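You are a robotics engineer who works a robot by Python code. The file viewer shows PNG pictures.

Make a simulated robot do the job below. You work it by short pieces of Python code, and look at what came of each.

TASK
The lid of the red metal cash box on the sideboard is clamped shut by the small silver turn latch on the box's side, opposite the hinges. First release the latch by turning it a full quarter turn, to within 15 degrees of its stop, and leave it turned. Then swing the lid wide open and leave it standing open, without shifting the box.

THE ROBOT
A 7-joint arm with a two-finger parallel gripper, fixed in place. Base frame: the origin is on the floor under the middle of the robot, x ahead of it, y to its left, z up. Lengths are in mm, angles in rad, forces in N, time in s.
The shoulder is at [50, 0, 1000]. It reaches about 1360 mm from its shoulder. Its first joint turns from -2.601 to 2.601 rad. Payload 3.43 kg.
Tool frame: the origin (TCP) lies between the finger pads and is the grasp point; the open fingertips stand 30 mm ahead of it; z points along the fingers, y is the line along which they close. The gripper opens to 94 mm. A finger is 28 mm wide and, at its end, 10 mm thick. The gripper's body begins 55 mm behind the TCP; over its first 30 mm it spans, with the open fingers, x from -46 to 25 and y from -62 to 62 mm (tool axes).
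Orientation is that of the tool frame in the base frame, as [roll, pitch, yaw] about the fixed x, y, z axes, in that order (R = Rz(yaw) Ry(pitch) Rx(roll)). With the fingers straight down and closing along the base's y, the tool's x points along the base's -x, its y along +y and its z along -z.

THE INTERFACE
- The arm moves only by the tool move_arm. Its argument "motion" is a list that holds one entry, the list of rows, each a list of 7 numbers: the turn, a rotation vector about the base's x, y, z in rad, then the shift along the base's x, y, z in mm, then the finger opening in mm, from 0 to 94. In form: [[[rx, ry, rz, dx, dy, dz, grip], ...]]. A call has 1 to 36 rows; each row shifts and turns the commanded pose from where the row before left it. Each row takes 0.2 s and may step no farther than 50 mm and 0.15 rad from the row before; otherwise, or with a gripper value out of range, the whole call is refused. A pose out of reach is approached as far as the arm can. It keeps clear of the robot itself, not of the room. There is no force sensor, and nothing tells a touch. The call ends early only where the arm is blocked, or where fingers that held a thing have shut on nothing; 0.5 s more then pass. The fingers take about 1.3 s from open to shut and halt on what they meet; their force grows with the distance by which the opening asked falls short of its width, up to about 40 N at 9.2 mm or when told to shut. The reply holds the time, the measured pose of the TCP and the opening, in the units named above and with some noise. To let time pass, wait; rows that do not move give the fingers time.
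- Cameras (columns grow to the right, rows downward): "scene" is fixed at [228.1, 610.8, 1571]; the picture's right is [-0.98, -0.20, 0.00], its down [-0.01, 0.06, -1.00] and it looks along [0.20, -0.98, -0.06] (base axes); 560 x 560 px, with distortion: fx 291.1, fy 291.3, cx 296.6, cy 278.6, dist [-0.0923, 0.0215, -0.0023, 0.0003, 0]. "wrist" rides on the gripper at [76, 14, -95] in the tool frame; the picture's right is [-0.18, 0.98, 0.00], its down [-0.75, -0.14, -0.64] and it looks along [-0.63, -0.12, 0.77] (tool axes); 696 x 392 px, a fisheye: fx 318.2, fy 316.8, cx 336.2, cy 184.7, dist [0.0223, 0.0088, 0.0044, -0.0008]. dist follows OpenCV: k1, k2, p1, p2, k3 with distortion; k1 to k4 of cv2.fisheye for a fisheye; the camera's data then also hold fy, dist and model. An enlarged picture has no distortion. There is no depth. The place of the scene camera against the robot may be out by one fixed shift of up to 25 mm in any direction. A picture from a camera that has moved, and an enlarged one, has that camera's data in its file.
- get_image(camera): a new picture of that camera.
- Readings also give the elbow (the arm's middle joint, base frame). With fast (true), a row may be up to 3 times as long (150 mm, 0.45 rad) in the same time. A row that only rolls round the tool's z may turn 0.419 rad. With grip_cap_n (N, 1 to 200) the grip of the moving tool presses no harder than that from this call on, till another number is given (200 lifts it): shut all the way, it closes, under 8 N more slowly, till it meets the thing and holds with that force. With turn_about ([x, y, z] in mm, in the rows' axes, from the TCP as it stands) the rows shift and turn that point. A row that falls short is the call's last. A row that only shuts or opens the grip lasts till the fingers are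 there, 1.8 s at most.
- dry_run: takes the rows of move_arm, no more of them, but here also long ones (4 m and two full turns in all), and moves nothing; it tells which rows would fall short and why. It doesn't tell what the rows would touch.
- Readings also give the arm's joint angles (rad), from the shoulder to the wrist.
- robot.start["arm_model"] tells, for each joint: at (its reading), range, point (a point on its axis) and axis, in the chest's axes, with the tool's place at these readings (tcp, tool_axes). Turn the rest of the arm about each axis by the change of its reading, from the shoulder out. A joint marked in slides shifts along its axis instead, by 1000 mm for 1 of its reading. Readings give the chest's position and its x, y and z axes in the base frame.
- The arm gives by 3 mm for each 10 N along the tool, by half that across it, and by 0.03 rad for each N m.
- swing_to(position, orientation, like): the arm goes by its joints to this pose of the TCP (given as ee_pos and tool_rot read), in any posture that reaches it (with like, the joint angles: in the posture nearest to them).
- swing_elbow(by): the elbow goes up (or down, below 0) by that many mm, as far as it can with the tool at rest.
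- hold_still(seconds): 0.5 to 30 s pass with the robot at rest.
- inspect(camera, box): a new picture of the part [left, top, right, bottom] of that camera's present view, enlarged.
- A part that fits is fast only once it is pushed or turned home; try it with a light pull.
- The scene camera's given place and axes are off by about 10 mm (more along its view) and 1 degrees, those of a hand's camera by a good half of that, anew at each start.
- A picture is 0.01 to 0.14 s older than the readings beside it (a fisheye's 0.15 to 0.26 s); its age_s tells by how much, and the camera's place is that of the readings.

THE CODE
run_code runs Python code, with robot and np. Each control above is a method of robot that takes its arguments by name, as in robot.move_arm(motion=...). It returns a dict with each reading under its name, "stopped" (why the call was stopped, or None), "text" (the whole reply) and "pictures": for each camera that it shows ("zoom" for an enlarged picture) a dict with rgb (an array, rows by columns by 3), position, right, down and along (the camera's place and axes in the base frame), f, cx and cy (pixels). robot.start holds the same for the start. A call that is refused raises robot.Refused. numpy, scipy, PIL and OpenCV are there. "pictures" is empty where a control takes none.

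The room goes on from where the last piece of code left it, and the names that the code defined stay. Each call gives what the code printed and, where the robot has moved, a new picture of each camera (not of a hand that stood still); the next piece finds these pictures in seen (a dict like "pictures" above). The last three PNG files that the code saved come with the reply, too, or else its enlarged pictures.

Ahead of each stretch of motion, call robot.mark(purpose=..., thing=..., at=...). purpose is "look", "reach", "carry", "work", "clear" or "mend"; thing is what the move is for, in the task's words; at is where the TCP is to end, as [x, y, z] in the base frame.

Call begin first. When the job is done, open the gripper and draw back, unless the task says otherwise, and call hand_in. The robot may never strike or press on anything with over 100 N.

Request:
begin()

```text
The code runs in /workdir/runs/start0.
time: 0.0
ee_pos: [942.3, -297.9, 1142.6]
tool_rot: [3.141, -0.002, 3.14]
gripper_width: 93.8
joint angles: [0.323, 1.92, 0.22, 0.281, 0.0, -1.92, -0.323]
elbow: [853.5, -266.7, 1312.0]
chest position: [0.6, -0.6, 999.2]
chest axes: [[1.0, 0.0, 0.0], [0.0, 1.0, 0.0], [0.0, 0.0, 1.0]]
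at 0 s; pictures: scene, wrist
```

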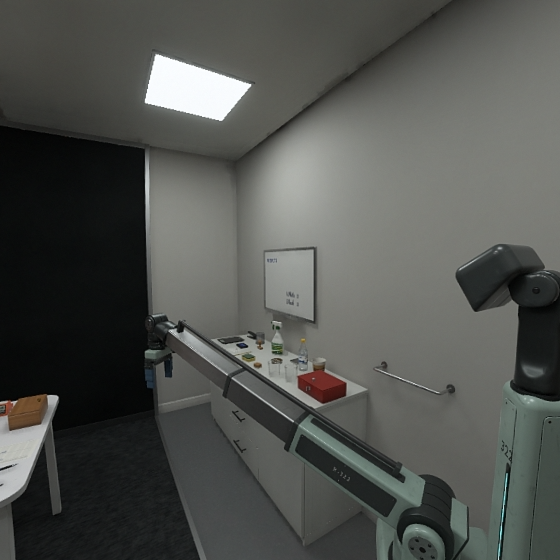

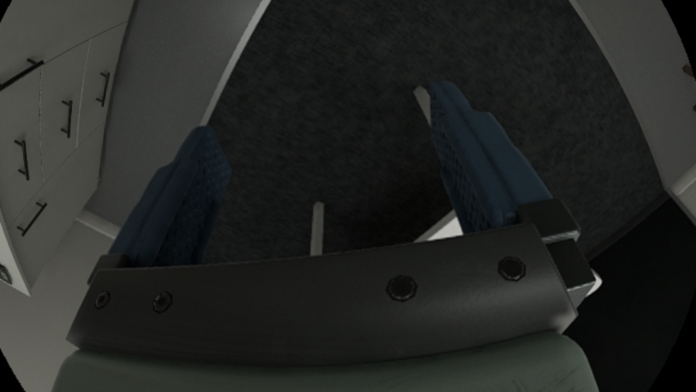

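```python
import json
s=robot.start
print({k:(v if k not in('pictures',) else None) for k,v in s.items()})
for k,p in s['pictures'].items(): print(k,{a:b for a,b in p.items() if a!='rgb'})
z1=robot.inspect(camera='scene',box=[275,345,375,425])
z2=robot.inspect(camera='scene',box=[200,300,400,500])
print({a:b for a,b in z1['pictures']['zoom'].items() if a!='rgb'}, z1['text'])
```

```text
{'stopped': None, 'text': 'time: 0.0\nee_pos: [942.3, -297.9, 1142.6]\ntool_rot: [3.141, -0.002, 3.14]\ngripper_width: 93.8\njoint angles: [0.323, 1.92, 0.22, 0.281, 0.0, -1.92, -0.323]\nelbow: [853.5, -266.7, 1312.0]\nchest position: [0.6, -0.6, 999.2]\nchest axes: [[1.0, 0.0, 0.0], [0.0, 1.0, 0.0], [0.0, 0.0, 1.0]]', 'time': 0.0, 'ee_pos': [942.3, -297.9, 1142.6], 'tool_rot': [3.141, -0.002, 3.14], 'gripper_width': 93.8, 'joint angles': [0.323, 1.92, 0.22, 0.281, 0.0, -1.92, -0.323], 'elbow': [853.5, -266.7, 1312.0], 'chest position': [0.6, -0.6, 999.2], 'chest axes': [[1.0, 0.0, 0.0], [0.0, 1.0, 0.0], [0.0, 0.0, 1.0]], 'pictures': None, 'arm_model': {'at': [0.32201, 1.92004, 0.21956, 0.28117, 0.0, -1.92004, -0.32201], 'range': [[-2.56563, 2.56563], [0.66323, 2.40855], [0.0, 0.33161], [0.0, 0.33161], [-2.86234, 2.86234], [-2.00713, 2.00713], [-3.00197, 3.00197]], 'point': [[50.0, 0.0, -130.0], [50.0, 0.0, 0.0], [584.4, -178.3, 205.1], [852.8, -267.9, 308.1], [852.8, -267.9, 308.1], [941.9, -297.6, 342.4], [941.9, -297.6, 277.4]], 'axis': [[0.0, 0.0, -1.0], [-0.3165, -0.9486, 0.0], [0.8913, -0.2974, 0.3421], [0.8913, -0.2974, 0.3421], [0.8913, -0.2974, 0.3421], [-0.3165, -0.9486, 0.0001], [0.0, -0.0001, -1.0]], 'slides': [False, False, True, True, False, False, False], 'tcp': [941.9, -297.6, 142.4], 'tool_axes': [[-1.0, 0.0, 0.0], [0.0, 1.0, -0.0001], [0.0, -0.0001, -1.0]]}}
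scene {'position': array([ 228.1,  610.8, 1571. ]), 'right': array([-0.9794, -0.2021,  0.    ]), 'down': array([-0.0116,  0.0562, -0.9984]), 'along': array([ 0.2018, -0.9778, -0.0574]), 'f': 291.1, 'cx': 296.6, 'cy': 278.6, 'fy': 291.3, 'dist': array([-0.0923,  0.0215, -0.0023,  0.0003,  0.    ]), 'model': 'radial', 'age_s': 0.015}
wrist {'position': array([ 866.4, -283.9, 1237.6]), 'right': array([ 1.836e-01,  9.830e-01, -9.000e-04]), 'down': array([ 0.7528, -0.14  ,  0.6432]), 'along': array([ 0.6322, -0.1187, -0.7657]), 'f': 318.2, 'cx': 336.2, 'cy': 184.7, 'fy': 316.8, 'dist': array([ 0.0223,  0.0088,  0.0044, -0.0008]), 'model': 'fisheye', 'age_s': 0.182}
{'position': array([ 228.1,  610.8, 1571. ]), 'right': array([-0.9794, -0.2021,  0.    ]), 'down': array([-0.0116,  0.0562, -0.9984]), 'along': array([ 0.2018, -0.9778, -0.0574]), 'f': 1580.7, 'cx': 120.3, 'cy': -312.4, 'age_s': 0.015} 5.43 times; it has an f, cx and cy of its own
at 0 s; pictures: 002_zoom.png, 003_zoom.png
```

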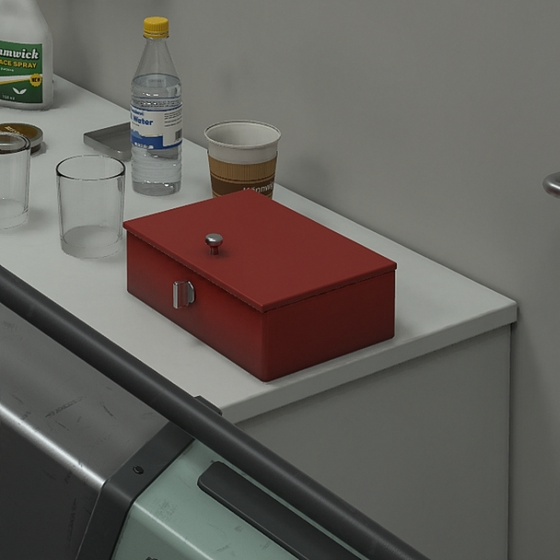

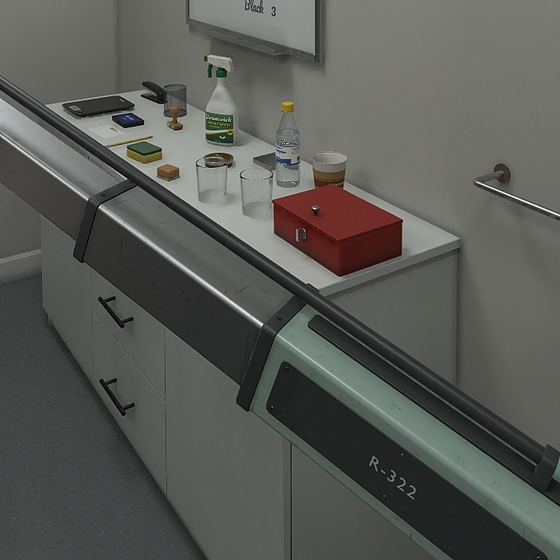

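```python
from PIL import Image
import cv2
def save(p,name,scale=1):
    im=Image.fromarray(p['rgb'].astype(np.uint8))
    if scale!=1: im=im.resize((int(im.width*scale),int(im.height*scale)),Image.LANCZOS)
    im.save(name)
z3=robot.inspect(camera='scene',box=[294,360,350,416])['pictures']['zoom']
z4=robot.inspect(camera='scene',box=[298,378,318,398])['pictures']['zoom']
z5=robot.inspect(camera='scene',box=[200,360,400,560])['pictures']['zoom']
save(z3,'a.png',2);save(z4,'b.png');save(z5,'c.png',2)
for z in (z3,z4,z5): print({a:b for a,b in z.items() if a!='rgb'})
```

```text
{'position': array([ 228.1,  610.8, 1571. ]), 'right': array([-0.9794, -0.2021,  0.    ]), 'down': array([-0.0116,  0.0562, -0.9984]), 'along': array([ 0.2018, -0.9778, -0.0574]), 'f': 2764.4, 'cx': 32.6, 'cy': -779.6, 'age_s': 0.015}
{'position': array([ 228.1,  610.8, 1571. ]), 'right': array([-0.9794, -0.2021,  0.    ]), 'down': array([-0.0116,  0.0562, -0.9984]), 'along': array([ 0.2018, -0.9778, -0.0574]), 'f': 3926.8, 'cx': 123.4, 'cy': -1219.4, 'age_s': 0.015}
{'position': array([ 228.1,  610.8, 1571. ]), 'right': array([-0.9794, -0.2021,  0.    ]), 'down': array([-0.0116,  0.0562, -0.9984]), 'along': array([ 0.2018, -0.9778, -0.0574]), 'f': 718.1, 'cx': 270.9, 'cy': -202.6, 'age_s': 0.015}
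at 0 s; pictures: a.png, b.png, c.png
```

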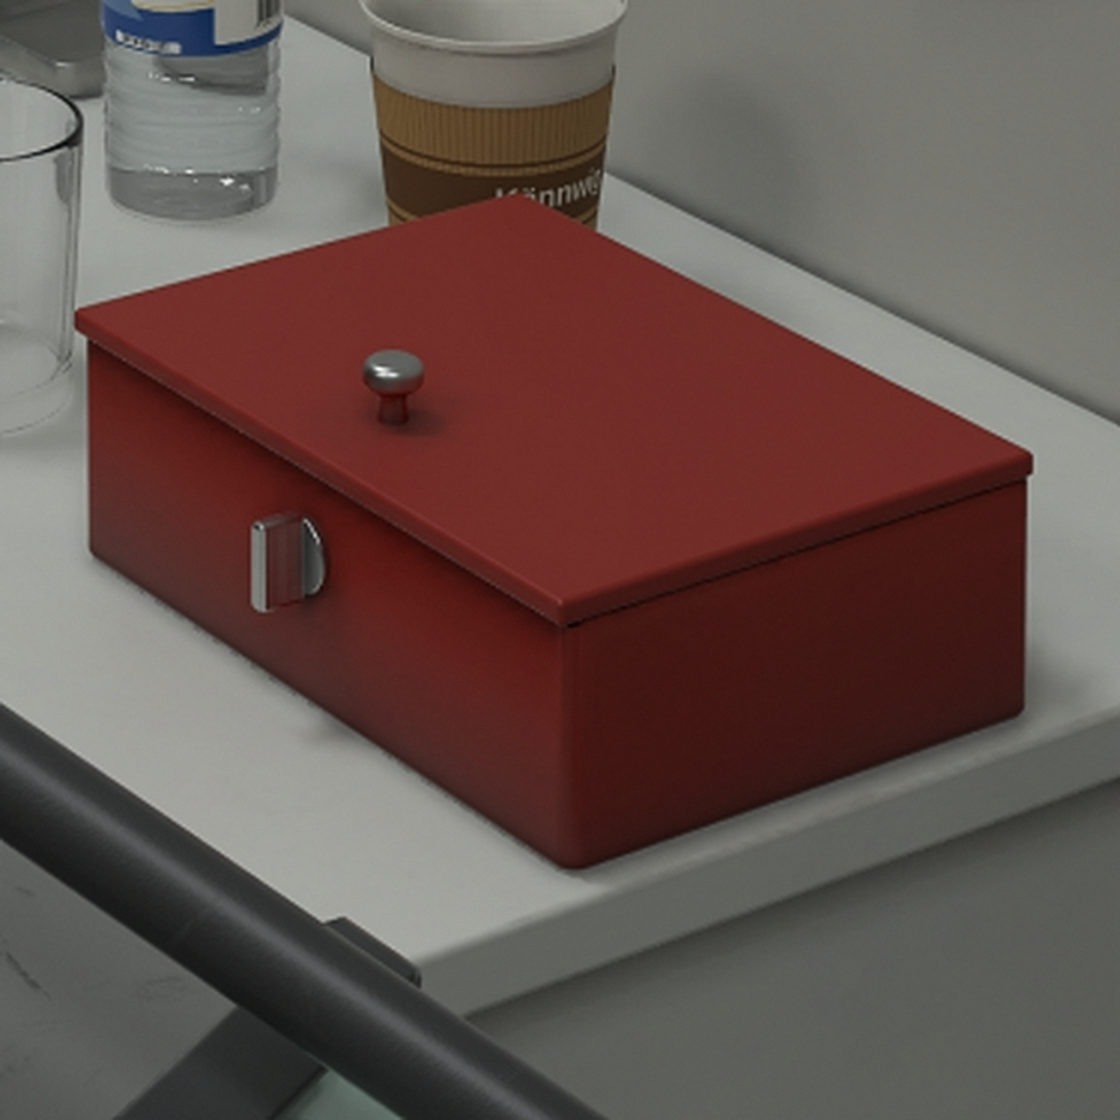

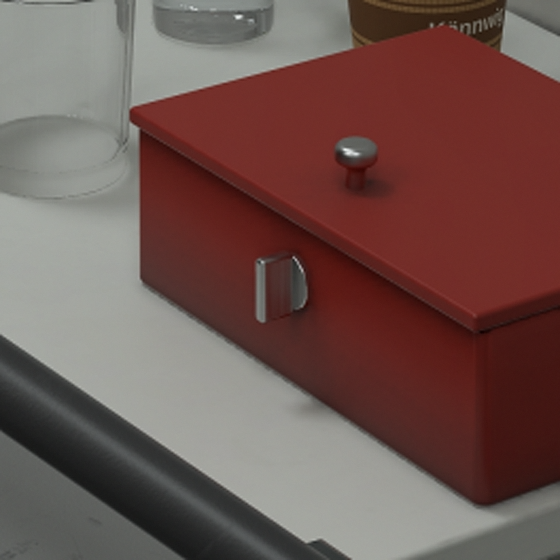

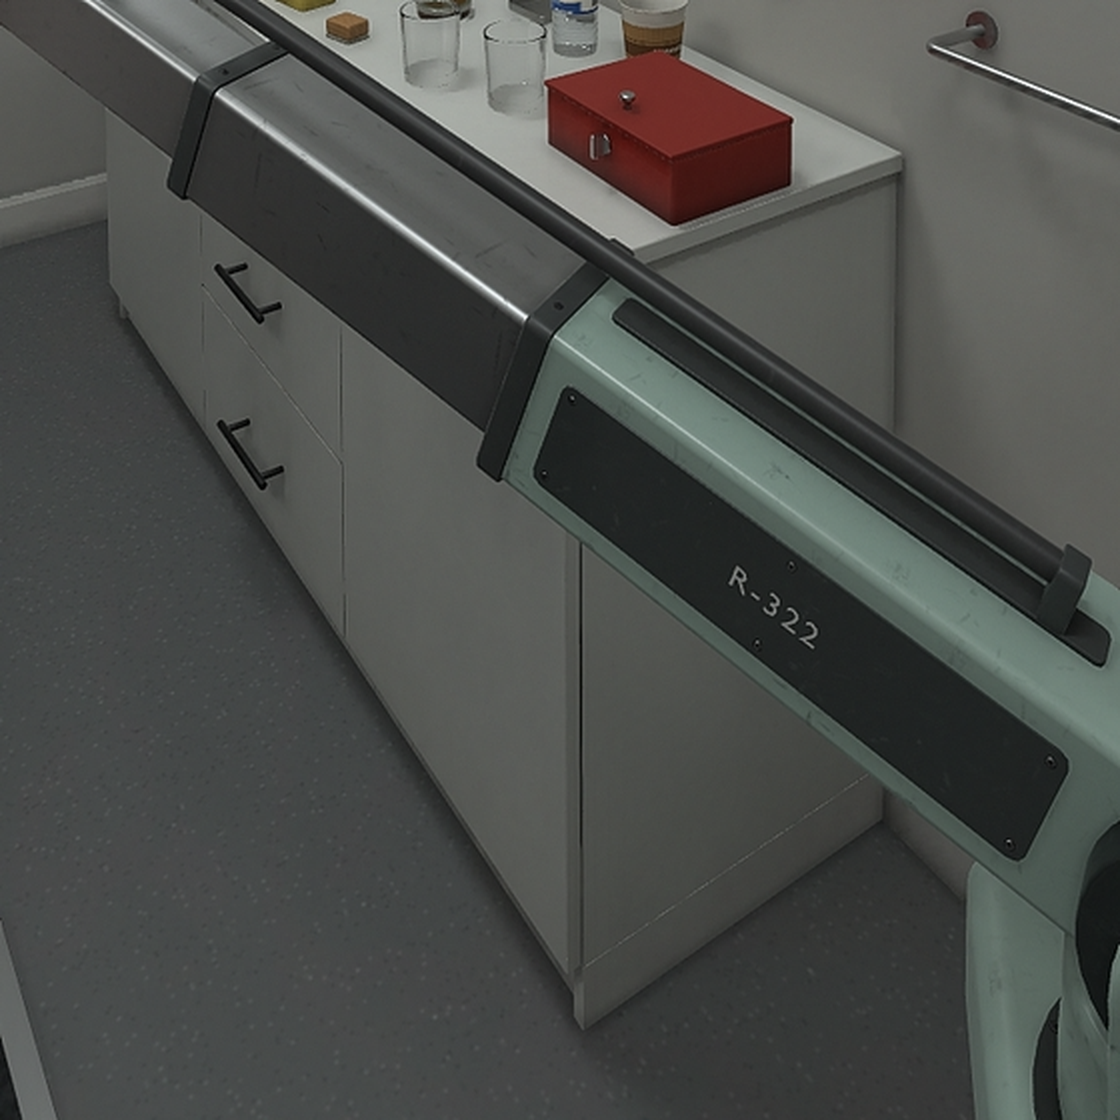

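```python
np.set_printoptions(precision=3,suppress=True)
def ray(p,u,v):
    if p.get('model')=='fisheye':
        K=np.array([[p['f'],0,p['cx']],[0,p['fy'],p['cy']],[0,0,1.]])
        x,y=cv2.fisheye.undistortPoints(np.array([[[u,v]]],float),K,np.array(p['dist'],float))[0,0]
    elif p.get('model')=='radial':
        K=np.array([[p['f'],0,p['cx']],[0,p['fy'],p['cy']],[0,0,1.]])
        x,y=cv2.undistortPoints(np.array([[[u,v]]],float),K,np.array(p['dist'],float))[0,0]
    else:
        x,y=(u-p['cx'])/p['f'],(v-p['cy'])/p['f']
    d=np.array(p['along'])+x*np.array(p['right'])+y*np.array(p['down'])
    return np.array(p['position'],float),d/np.linalg.norm(d)
def atz(p,u,v,z):
    o,d=ray(p,u,v); return o+d*(z-o[2])/d[2]
def proj(p,P):
    q=np.array(P,float)-p['position']
    c=np.array([q@p['right'],q@p['down'],q@p['along']])
    if p.get('model')=='fisheye':
        r=np.hypot(c[0],c[1]); th=np.arctan2(r,c[2]); k=p['dist']
        td=th*(1+k[0]*th**2+k[1]*th**4+k[2]*th**6+k[3]*th**8)
        return np.array([p['cx']+p['f']*td*c[0]/r,p['cy']+p['fy']*td*c[1]/r])
    if p.get('model')=='radial':
        K=np.array([[p['f'],0,p['cx']],[0,p['fy'],p['cy']],[0,0,1.]])
        return cv2.projectPoints(c[None],np.zeros(3),np.zeros(3),K,np.array(p['dist'],float))[0][0,0]
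    return np.array([p['cx']+p['f']*c[0]/c[2],p['cy']+p['f']*c[1]/c[2]])
A=atz(z5,583/2,1030/2,0);B=atz(z5,884/2,820/2,0);C=atz(z5,121/2,318/2,0)
print(A,B,C,np.linalg.norm(A-B),np.linalg.norm(A-C))
for h in (800,850,880,900,920,950):
    print(h,atz(z5,902/2,155/2,h),atz(z5,635/2,252/2,h))
for h in (850,900):
    b=[atz(z3,u/2,v/2,h) for u,v in((90,553),(572,872),(1025,712))]
    print(h,b,np.linalg.norm(b[0]-b[1]),np.linalg.norm(b[2]-b[1]))
    for H in (80,85,90,95):
        t=[atz(z3,u/2,v/2,h+H) for u,v in((75,312),(563,603),(1033,455),(527,194))]
        print('  ',H,t)
```

```text
[ 469.477 -770.108    0.   ] [  156.464 -1079.247     0.   ] [ 1582.507 -1886.122     0.   ] 439.93633839088164 1576.1735080861285
800 [  144.658 -1126.006   800.   ] [ 427.4   -836.253  800.   ]
850 [  150.069 -1013.372   850.   ] [ 414.476 -742.41   850.   ]
880 [ 153.316 -945.792  880.   ] [ 406.721 -686.105  880.   ]
900 [ 155.48  -900.739  900.   ] [ 401.551 -648.568  900.   ]
920 [ 157.645 -855.686  920.   ] [ 396.381 -611.031  920.   ]
950 [ 160.892 -788.106  950.   ] [ 388.626 -554.725  950.   ]
850 [array([ 545.163, -961.963,  850.   ]), array([ 383.39, -800.34,  850.  ]), array([ 269.754, -915.591,  850.   ])] 228.6754590317528 161.85115014724116
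   80 [array([ 546.145, -944.475,  930.   ]), array([ 384.224, -783.284,  930.   ]), array([ 267.877, -900.197,  930.   ]), array([  427.457, -1063.462,   930.   ])]
   85 [array([ 543.664, -932.344,  935.   ]), array([ 383.006, -772.409,  935.   ]), array([ 267.567, -888.41 ,  935.   ]), array([  425.902, -1050.402,   935.   ])]
   90 [array([ 541.183, -920.212,  940.   ]), array([ 381.788, -761.535,  940.   ]), array([ 267.257, -876.624,  940.   ]), array([  424.347, -1037.342,   940.   ])]
   95 [array([ 538.702, -908.08 ,  945.   ]), array([ 380.57 , -750.661,  945.   ]), array([ 266.946, -864.838,  945.   ]), array([  422.792, -1024.283,   945.   ])]
900 [array([ 523.175, -852.895,  900.   ]), array([ 372.621, -702.48 ,  900.   ]), array([ 266.865, -809.738,  900.   ])] 212.8172441197034 150.62707593453396
   80 [array([ 521.336, -823.159,  980.   ]), array([ 372.046, -674.541,  980.   ]), array([ 264.774, -782.334,  980.   ]), array([ 411.906, -932.864,  980.   ])]
   85 [array([ 518.855, -811.027,  985.   ]), array([ 370.828, -663.666,  985.   ]), array([ 264.464, -770.548,  985.   ]), array([ 410.351, -919.804,  985.   ])]
   90 [array([ 516.374, -798.896,  990.   ]), array([ 369.61 , -652.792,  990.   ]), array([ 264.154, -758.762,  990.   ]), array([ 408.796, -906.745,  990.   ])]
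   95 [array([ 513.894, -786.764,  995.   ]), array([ 368.392, -641.918,  995.   ]), array([ 263.843, -746.976,  995.   ]), array([ 407.241, -893.685,  995.   ])]
at 0 s; pictures: none, as the robot has not moved
```

```python
from scipy.spatial.transform import Rotation as Rot
from scipy.optimize import least_squares
g=robot.inspect(camera='scene',box=[120,305,210,395])['pictures']['zoom']
im=cv2.resize(g['rgb'].astype(np.uint8),None,fx=2,fy=2,interpolation=cv2.INTER_CUBIC)
P0=np.array(s['ee_pos']);R0=Rot.from_euler('xyz',s['tool_rot']).as_matrix()
for q in ([0,0,0],[0,47,30],[0,-47,30],[76,14,-95],[0,0,-200],[-46,62,-55],[25,62,-55],[-46,-62,-55],[25,-62,-55]):
    u=proj(g,P0+R0@np.array(q))*2+0.5
    cv2.circle(im,tuple(int(round(a)) for a in u),4,(255,0,0),-1)
Image.fromarray(im).save('a.png')
# box fit
def boxpts(x,h):
    cx,cy,yaw,L,W,H,ov=x
    n=np.array([np.cos(yaw),np.sin(yaw),0]);t=np.array([-n[1],n[0],0]);c=np.array([cx,cy,h]);Z=np.array([0,0,1.])
    return [c-t*L/2,c+t*L/2,c+t*L/2-n*W, c-t*(L/2+ov)+n*ov+Z*H,c+t*(L/2+ov)+n*ov+Z*H,c+t*(L/2+ov)-n*(W+ov)+Z*H,c-t*(L/2+ov)-n*(W+ov)+Z*H]
obs=np.array([(88,553),(572,875),(1027,712),(73,312),(563,604),(1035,455),(527,193)])/2
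for h in (810,820,830):
    r=least_squares(lambda x:(np.array([proj(z3,p) for p in boxpts(x,h)])-obs).ravel(),[470,-930,0.78,238,168,76,2])
    print(h,r.x,np.abs(r.fun).max())
    cx,cy,yaw=r.x[:3];n=np.array([np.cos(yaw),np.sin(yaw),0]);t=np.array([-n[1],n[0],0]);c=np.array([cx,cy,h])
    def onplane(p,u,v,c,nn):
        o,d=ray(p,u,v);return o+d*((c-o)@nn)/(d@nn)
    loc=lambda P:np.array([(P-c)@n,(P-c)@t,P[2]-h])
    for nm,(u,v) in dict(wingtop=(258,523),wingbot=(260,611),wingroot_top=(297,514),knob=(393,372),knobbase=(393,418)).items():
        P=onplane(z3,u/2,v/2,c,t);print('  ',nm,P,loc(P))
    print('  back corner',loc(atz(z5,902/2,155/2,h)),'foot',loc(A),loc(B))
    print('  glass',loc(atz(z5,516/2,102/2,h)))
```

```text
810 [ 478.534 -962.853    0.786  240.265  172.481   77.844    2.22 ] 3.0267104294974843
   wingtop [ 492.379 -949.     869.494] [19.586  0.    59.494]
   wingbot [ 491.825 -949.554  842.894] [18.802  0.    32.894]
   wingroot_top [ 482.44  -958.944  868.775] [ 5.526  0.    58.775]
   knob [ 457.676 -983.726  903.476] [-29.508   0.     93.476]
   knobbase [ 457.634 -983.768  889.477] [-29.568  -0.     79.477]
  back corner [-334.713  135.995    0.   ] foot [ 129.935  142.652 -810.   ] [-309.992  145.539 -810.   ]
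  glass [ -34.39  -245.283    0.   ]
820 [ 475.243 -942.175    0.786  237.108  170.215   76.821    2.191] 3.0267101551777387
   wingtop [ 488.906 -928.503  878.713] [19.328  0.    58.713]
   wingbot [ 488.359 -929.05   852.462] [18.555  0.    32.462]
   wingroot_top [ 479.098 -938.317  878.002] [ 5.453 -0.    58.002]
   knob [ 454.659 -962.773  912.248] [-29.12    0.     92.248]
   knobbase [ 454.618 -962.814  898.432] [-29.179  -0.     78.432]
  back corner [-330.315  134.208    0.   ] foot [ 117.634  125.707 -820.   ] [-322.293  128.594 -820.   ]
  glass [ -33.938 -242.059    0.   ]
830 [ 471.952 -921.496    0.786  233.951  167.948   75.798    2.162] 3.0267109874581593
   wingtop [ 485.433 -908.006  887.931] [19.071 -0.    57.931]
   wingbot [ 484.894 -908.546  862.03 ] [18.308 -0.    32.03 ]
   wingroot_top [ 475.756 -917.69   887.23 ] [ 5.381 -0.    57.23 ]
   knob [ 451.642 -941.82   921.019] [-28.733   0.     91.019]
   knobbase [ 451.601 -941.861  907.388] [-28.79    0.     77.388]
  back corner [-325.916  132.421    0.   ] foot [ 105.333  108.762 -830.   ] [-334.594  111.649 -830.   ]
  glass [ -33.487 -238.836    0.   ]
at 0 s; pictures: a.png
```

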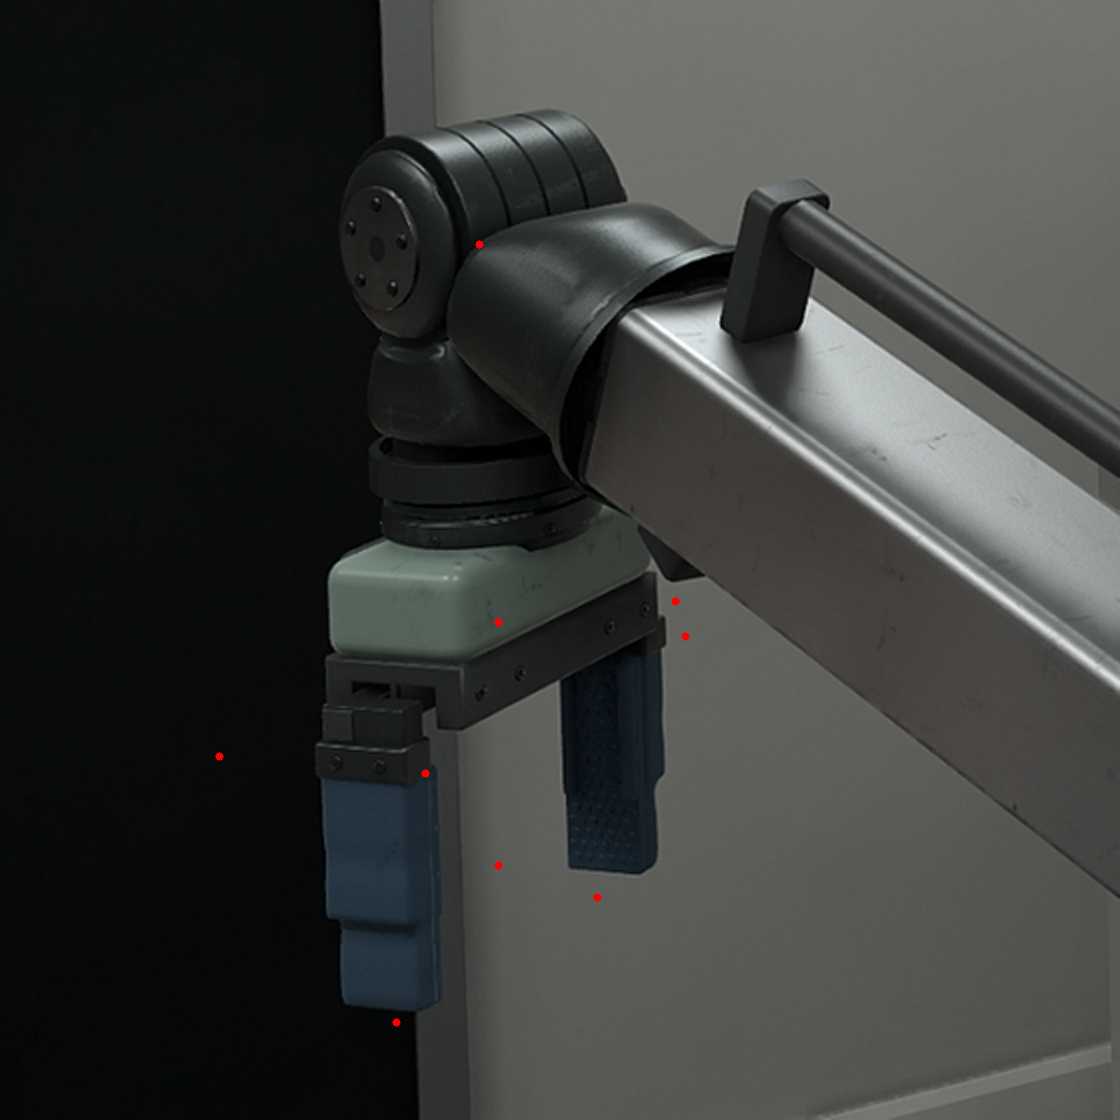

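```python
am=s['arm_model']
def fk(q):
    T=np.eye(4)
    for i in range(7):
        a=np.array(am['axis'][i]);a/=np.linalg.norm(a);p=np.array(am['point'][i]);d=q[i]-am['at'][i];M=np.eye(4)
        if am['slides'][i]: M[:3,3]=a*d*1000
        else:
            M[:3,:3]=Rot.from_rotvec(a*d).as_matrix();M[:3,3]=p-M[:3,:3]@p
        T=T@M
    return T[:3,:3]@np.array(am['tcp'])+T[:3,3]+[0,0,1000],T[:3,:3]@np.array(am['tool_axes']).T
def ik(P,R,q0):
    def f(q):
        p,r=fk(q);return np.r_[(p-P)/100,Rot.from_matrix(r@R.T).as_rotvec(),0.1*(q[2]-q[3])]
    r=least_squares(f,q0);return r.x
Z=np.array([0,0,1.])
yaw=0.786;h=820.;c=np.array([475.2,-942.2,h])
def frame(yaw):
    n=np.array([np.cos(yaw),np.sin(yaw),0]);return n,np.array([-n[1],n[0],0])
n,t=frame(yaw)
def W(a,b,z): return c+n*a+t*b+Z*z
def loc(P): return np.array([(P-c)@n,(P-c)@t,P[2]-c[2]])
def ori(pitch,roll=0):
    p=np.radians(pitch);z=-n*np.cos(p)-Z*np.sin(p);x=-n*np.sin(p)+Z*np.cos(p);y=np.cross(z,x)
    return np.c_[x,y,z]@Rot.from_euler('z',roll,degrees=True).as_matrix()
cmd=[np.array([941.9,-297.6,1142.4]),np.diag([-1.,1,-1])]
def rows_of(poses,start=None):
    P,R=start or cmd;out=[]
    for p,r,g_ in poses:
        out.append([*Rot.from_matrix(r@R.T).as_rotvec(),*(p-P),g_]);P,R=p,r
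    return [[float(a) for a in r] for r in out]
def line(P1,R1,g0,g1,N,start=None,ease=True):
    P,R=start or cmd;rv=Rot.from_matrix(R1@R.T).as_rotvec();o=[]
    for i in range(1,N+1):
        u=i/N
        if ease: u=0.5*u+0.5*(3*u*u-2*u**3)
        o.append((P+(P1-P)*u,Rot.from_rotvec(rv*u).as_matrix()@R,g0+(g1-g0)*i/N))
    return o
def pose(r): return np.array(r['ee_pos']),Rot.from_euler('xyz',r['tool_rot']).as_matrix()
def go(poses,**kw):
    global last
    r=robot.move_arm(motion=[rows_of(poses)],**kw);cmd[0],cmd[1]=poses[-1][0].copy(),poses[-1][1].copy()
    P,R=pose(r);print(r['text']);print('stopped',r['stopped'],'err',P-cmd[0],'rot err (tool)',Rot.from_matrix(cmd[1].T@R).as_rotvec());last=r;return r
path=line(W(190,0,165),ori(8),94,40,20)
q=np.array(s['joint angles'])
for p,r,_ in path[::2]+[path[-1]]:
    q=ik(p,r,q);print(loc(p),q)
for pit,ro in((8,0),(20,45),(18,90),(20,-45),(18,-90)):
    print(pit,ro,ik(W(38,0,52),ori(pit,ro),q))
for a,z_,pit in((-10,105,30),(-60,200,60),(-170,240,100)):
    q=ik(W(a,0,z_),ori(pit),q);print(pit,q)
print(robot.dry_run(motion=[rows_of(path)])['text'])
```

```text
[768.826 121.734 317.894] [ 0.334  1.915  0.25   0.25  -0.03  -1.946 -0.363]
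[723.092 112.116 305.814] [ 0.366  1.9    0.251  0.251 -0.121 -2.006 -0.479]
[664.845  99.865 290.428] [ 0.404  1.877  0.25   0.25  -0.255 -2.06  -0.636]
[597.659  85.735 272.681] [ 0.449  1.847  0.249  0.249 -0.428 -2.088 -0.825]
[525.11   70.478 253.518] [ 0.496  1.809  0.247  0.247 -0.626 -2.077 -1.025]
[450.773  54.844 233.882] [ 0.547  1.765  0.243  0.243 -0.824 -2.022 -1.21 ]
[378.225  39.586 214.719] [ 0.601  1.719  0.24   0.24  -1.006 -1.933 -1.359]
[311.039  25.456 196.972] [ 0.654  1.672  0.237  0.237 -1.163 -1.826 -1.466]
[252.791  13.206 181.586] [ 0.704  1.63   0.235  0.235 -1.293 -1.719 -1.534]
[207.057   3.587 169.506] [ 0.746  1.597  0.234  0.234 -1.393 -1.629 -1.571]
[190.  -0. 165.] [ 0.762  1.584  0.234  0.234 -1.431 -1.595 -1.581]
8 0 [ 0.919  1.469  0.24   0.24  -1.444 -1.425 -1.487]
20 45 [ 0.929  1.51   0.239  0.239 -1.227 -1.415 -0.777]
18 90 [ 0.927  1.503  0.239  0.239 -1.263 -1.415  0.021]
20 -45 [ 0.929  1.51   0.239  0.239 -1.227 -1.415 -2.348]
18 -90 [ 0.927  1.503  0.239  0.239 -1.263 -1.415 -3.121]
30 [ 0.992  1.596  0.244  0.244 -1.034 -1.405 -1.697]
60 [ 1.11   1.758  0.269  0.269 -0.493 -1.575 -1.944]
100 [ 1.318  1.796  0.326  0.326  0.158 -1.882 -2.062]
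would fall short: row 2, 3, 4, 5, 6, 7, 8, 9, 10, 11, 12, 13, 14, 15, 16, 17, 18, 19, 20 (row 2: the arm would meet the robot's body; short by 22.0 mm and 0.052 rad; another posture of the arm reaches the last pose)
at 0 s; pictures: scene, wrist
```

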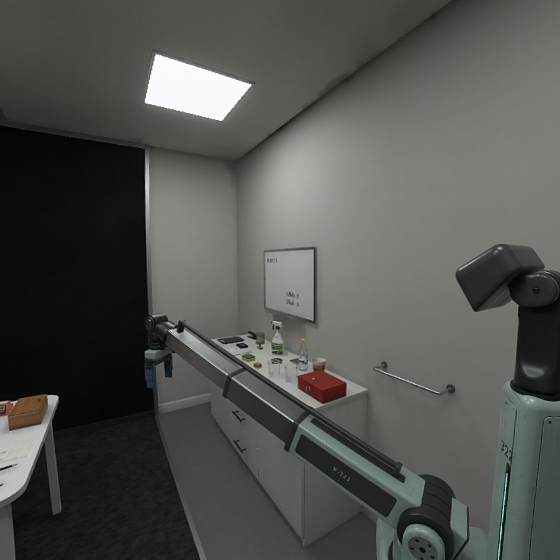

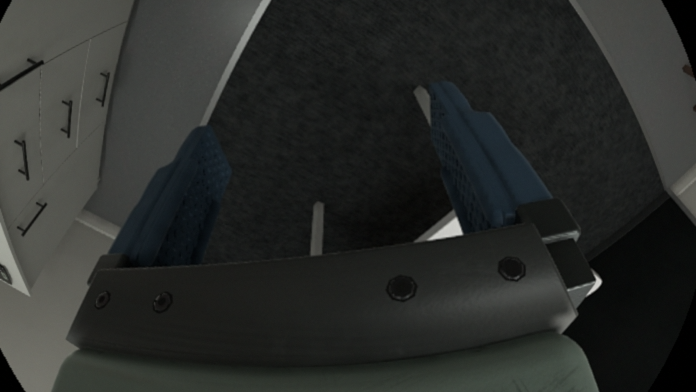

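```python
q0=np.array(am['at']);PA,RA=W(190,0,165),ori(8)
qA=ik(PA,RA,np.array([0.762,1.584,.234,.234,-1.431,-1.595,-1.581]))
N=18;path=[]
for i in range(1,N+1):
    u=i/N;e=0.5*u+0.5*(3*u*u-2*u**3);q=q0+(qA-q0)*e
    q[5]=q0[5]+(qA[5]-q0[5])*(1-(1-u)**2)
    p,r=fk(q);r=Rot.from_matrix(r).as_matrix();path.append((p,r,94+(40-94)*u))
path[-1]=(PA,RA,40)
rw=np.array(rows_of(path));print(np.linalg.norm(rw[:,:3],axis=1).max(),np.linalg.norm(rw[:,3:6],axis=1).max())
for p,_,_ in path[::3]:print(loc(p))
print(robot.dry_run(motion=[rows_of(path)])['text'])
```

```text
0.1286747953004992 47.5307410610856
[769.218 108.965 312.09 ]
[685.029  54.324 271.417]
[563.191   8.325 228.955]
[429.473 -15.342 196.696]
[310.868 -17.213 177.648]
[225.128  -7.411 168.176]
every row is in reach
at 0 s; pictures: scene, wrist
```

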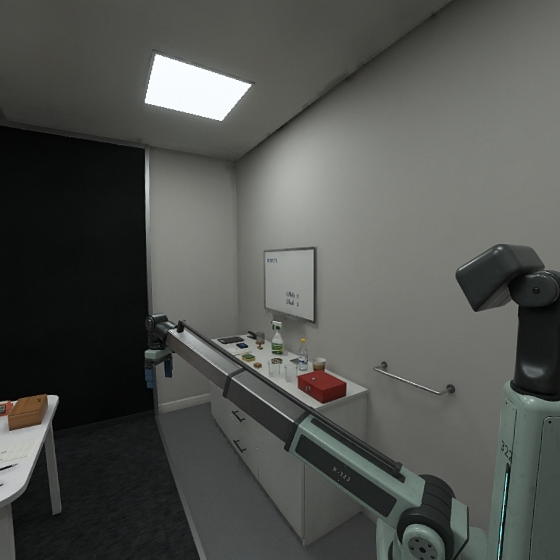

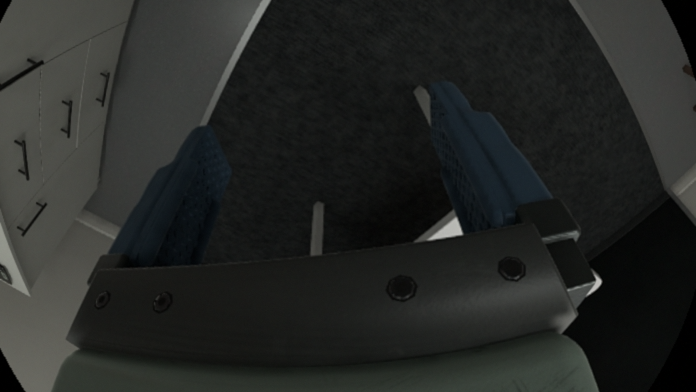

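```python
path=[(p,r,94-24*(i+1)/N) for i,(p,r,_) in enumerate(path)]
robot.mark(purpose='reach',thing='silver turn latch',at=[float(a) for a in PA])
rA=go(path)
wA=robot.get_image(camera='wrist')['pictures']['wrist'];save(wA,'a.png',2)
print({a:b for a,b in wA.items() if a!='rgb'})
```

```text
time: 4.2
ee_pos: [608.1, -806.3, 984.1]
tool_rot: [-3.135, -1.433, -2.359]
gripper_width: 69.9
joint angles: [0.763, 1.583, 0.206, 0.258, -1.433, -1.593, -1.58]
elbow: [674.7, -597.9, 1011.0]
joints allow a turn about the tool's z of: [4.538, -1.396]
chest position: [0.6, -0.6, 999.2]
chest axes: [[1.0, 0.0, 0.0], [0.0, 1.0, 0.0], [0.0, 0.0, 1.0]]
stopped None err [-1.369  1.469 -0.9  ] rot err (tool) [0.003 0.002 0.   ]
{'position': array([ 657.6, -737.9, 1073.9]), 'right': array([-0.679,  0.711, -0.183]), 'down': array([ 0.621,  0.424, -0.659]), 'along': array([-0.391, -0.561, -0.73 ]), 'f': 318.2, 'cx': 336.2, 'cy': 184.7, 'fy': 316.8, 'dist': array([ 0.022,  0.009,  0.004, -0.001]), 'model': 'fisheye', 'age_s': 0.169}
at 4 s; pictures: scene, wrist, a.png
```

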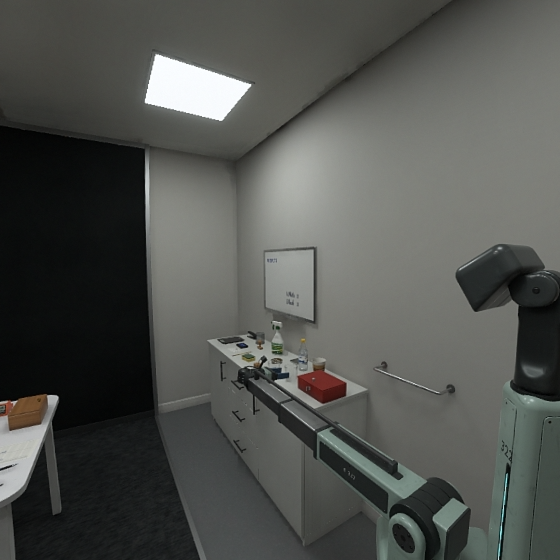

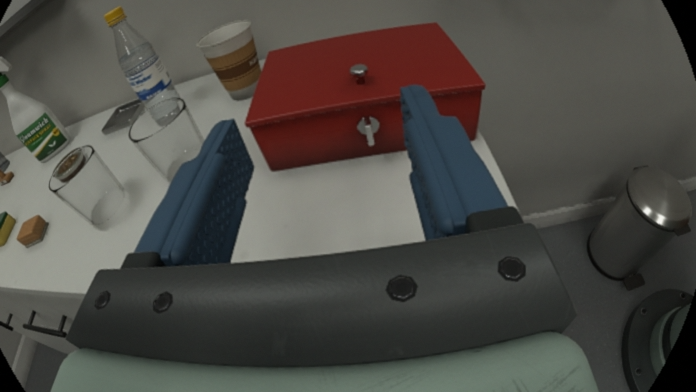

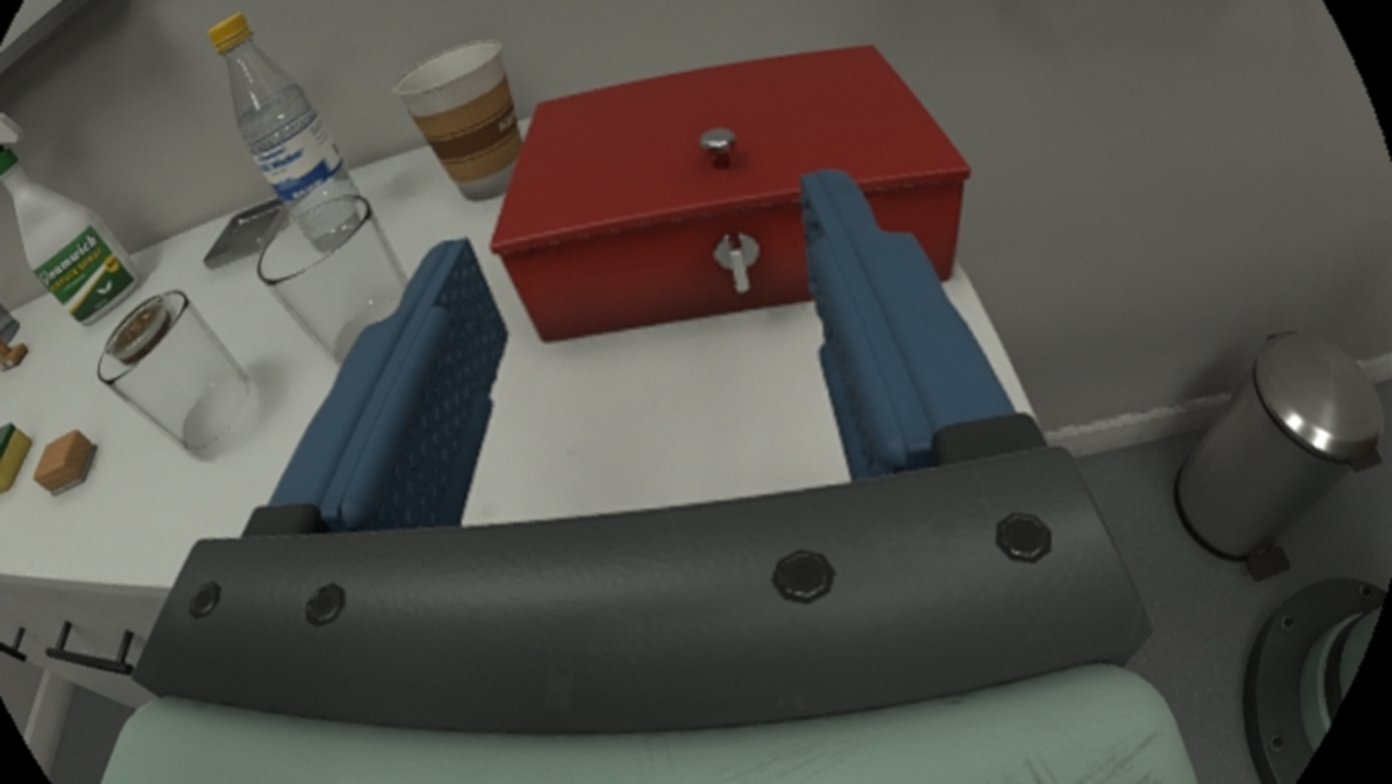

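```python
zA1=robot.inspect(camera='wrist',box=[235,0,495,200])['pictures']['zoom']
zA2=robot.inspect(camera='wrist',box=[320,55,415,155])['pictures']['zoom']
zA3=robot.inspect(camera='scene',box=[235,345,305,415])['pictures']['zoom']
for z,nm in((zA1,'a.png'),(zA2,'b.png'),(zA3,'c.png')):
    save(z,nm,2);print(z['rgb'].shape,{a:b for a,b in z.items() if a!='rgb'})
```

```text
(696, 696, 3) {'position': array([ 657.6, -737.9, 1073.9]), 'right': array([-0.679,  0.711, -0.183]), 'down': array([ 0.621,  0.424, -0.659]), 'along': array([-0.391, -0.561, -0.73 ]), 'f': 709.4, 'cx': 261.7, 'cy': 582.9, 'age_s': 0.169}
(696, 696, 3) {'position': array([ 657.6, -737.9, 1073.9]), 'right': array([-0.679,  0.711, -0.183]), 'down': array([ 0.621,  0.424, -0.659]), 'along': array([-0.391, -0.561, -0.73 ]), 'f': 2007.5, 'cx': 133.9, 'cy': 885.1, 'age_s': 0.169}
(560, 560, 3) {'position': array([ 228.1,  610.8, 1571. ]), 'right': array([-0.979, -0.202,  0.   ]), 'down': array([-0.012,  0.056, -0.998]), 'along': array([ 0.202, -0.978, -0.057]), 'f': 2220.8, 'cx': 488.6, 'cy': -509.8, 'age_s': 0.035}
at 4 s; pictures: a.png, b.png, c.png
```

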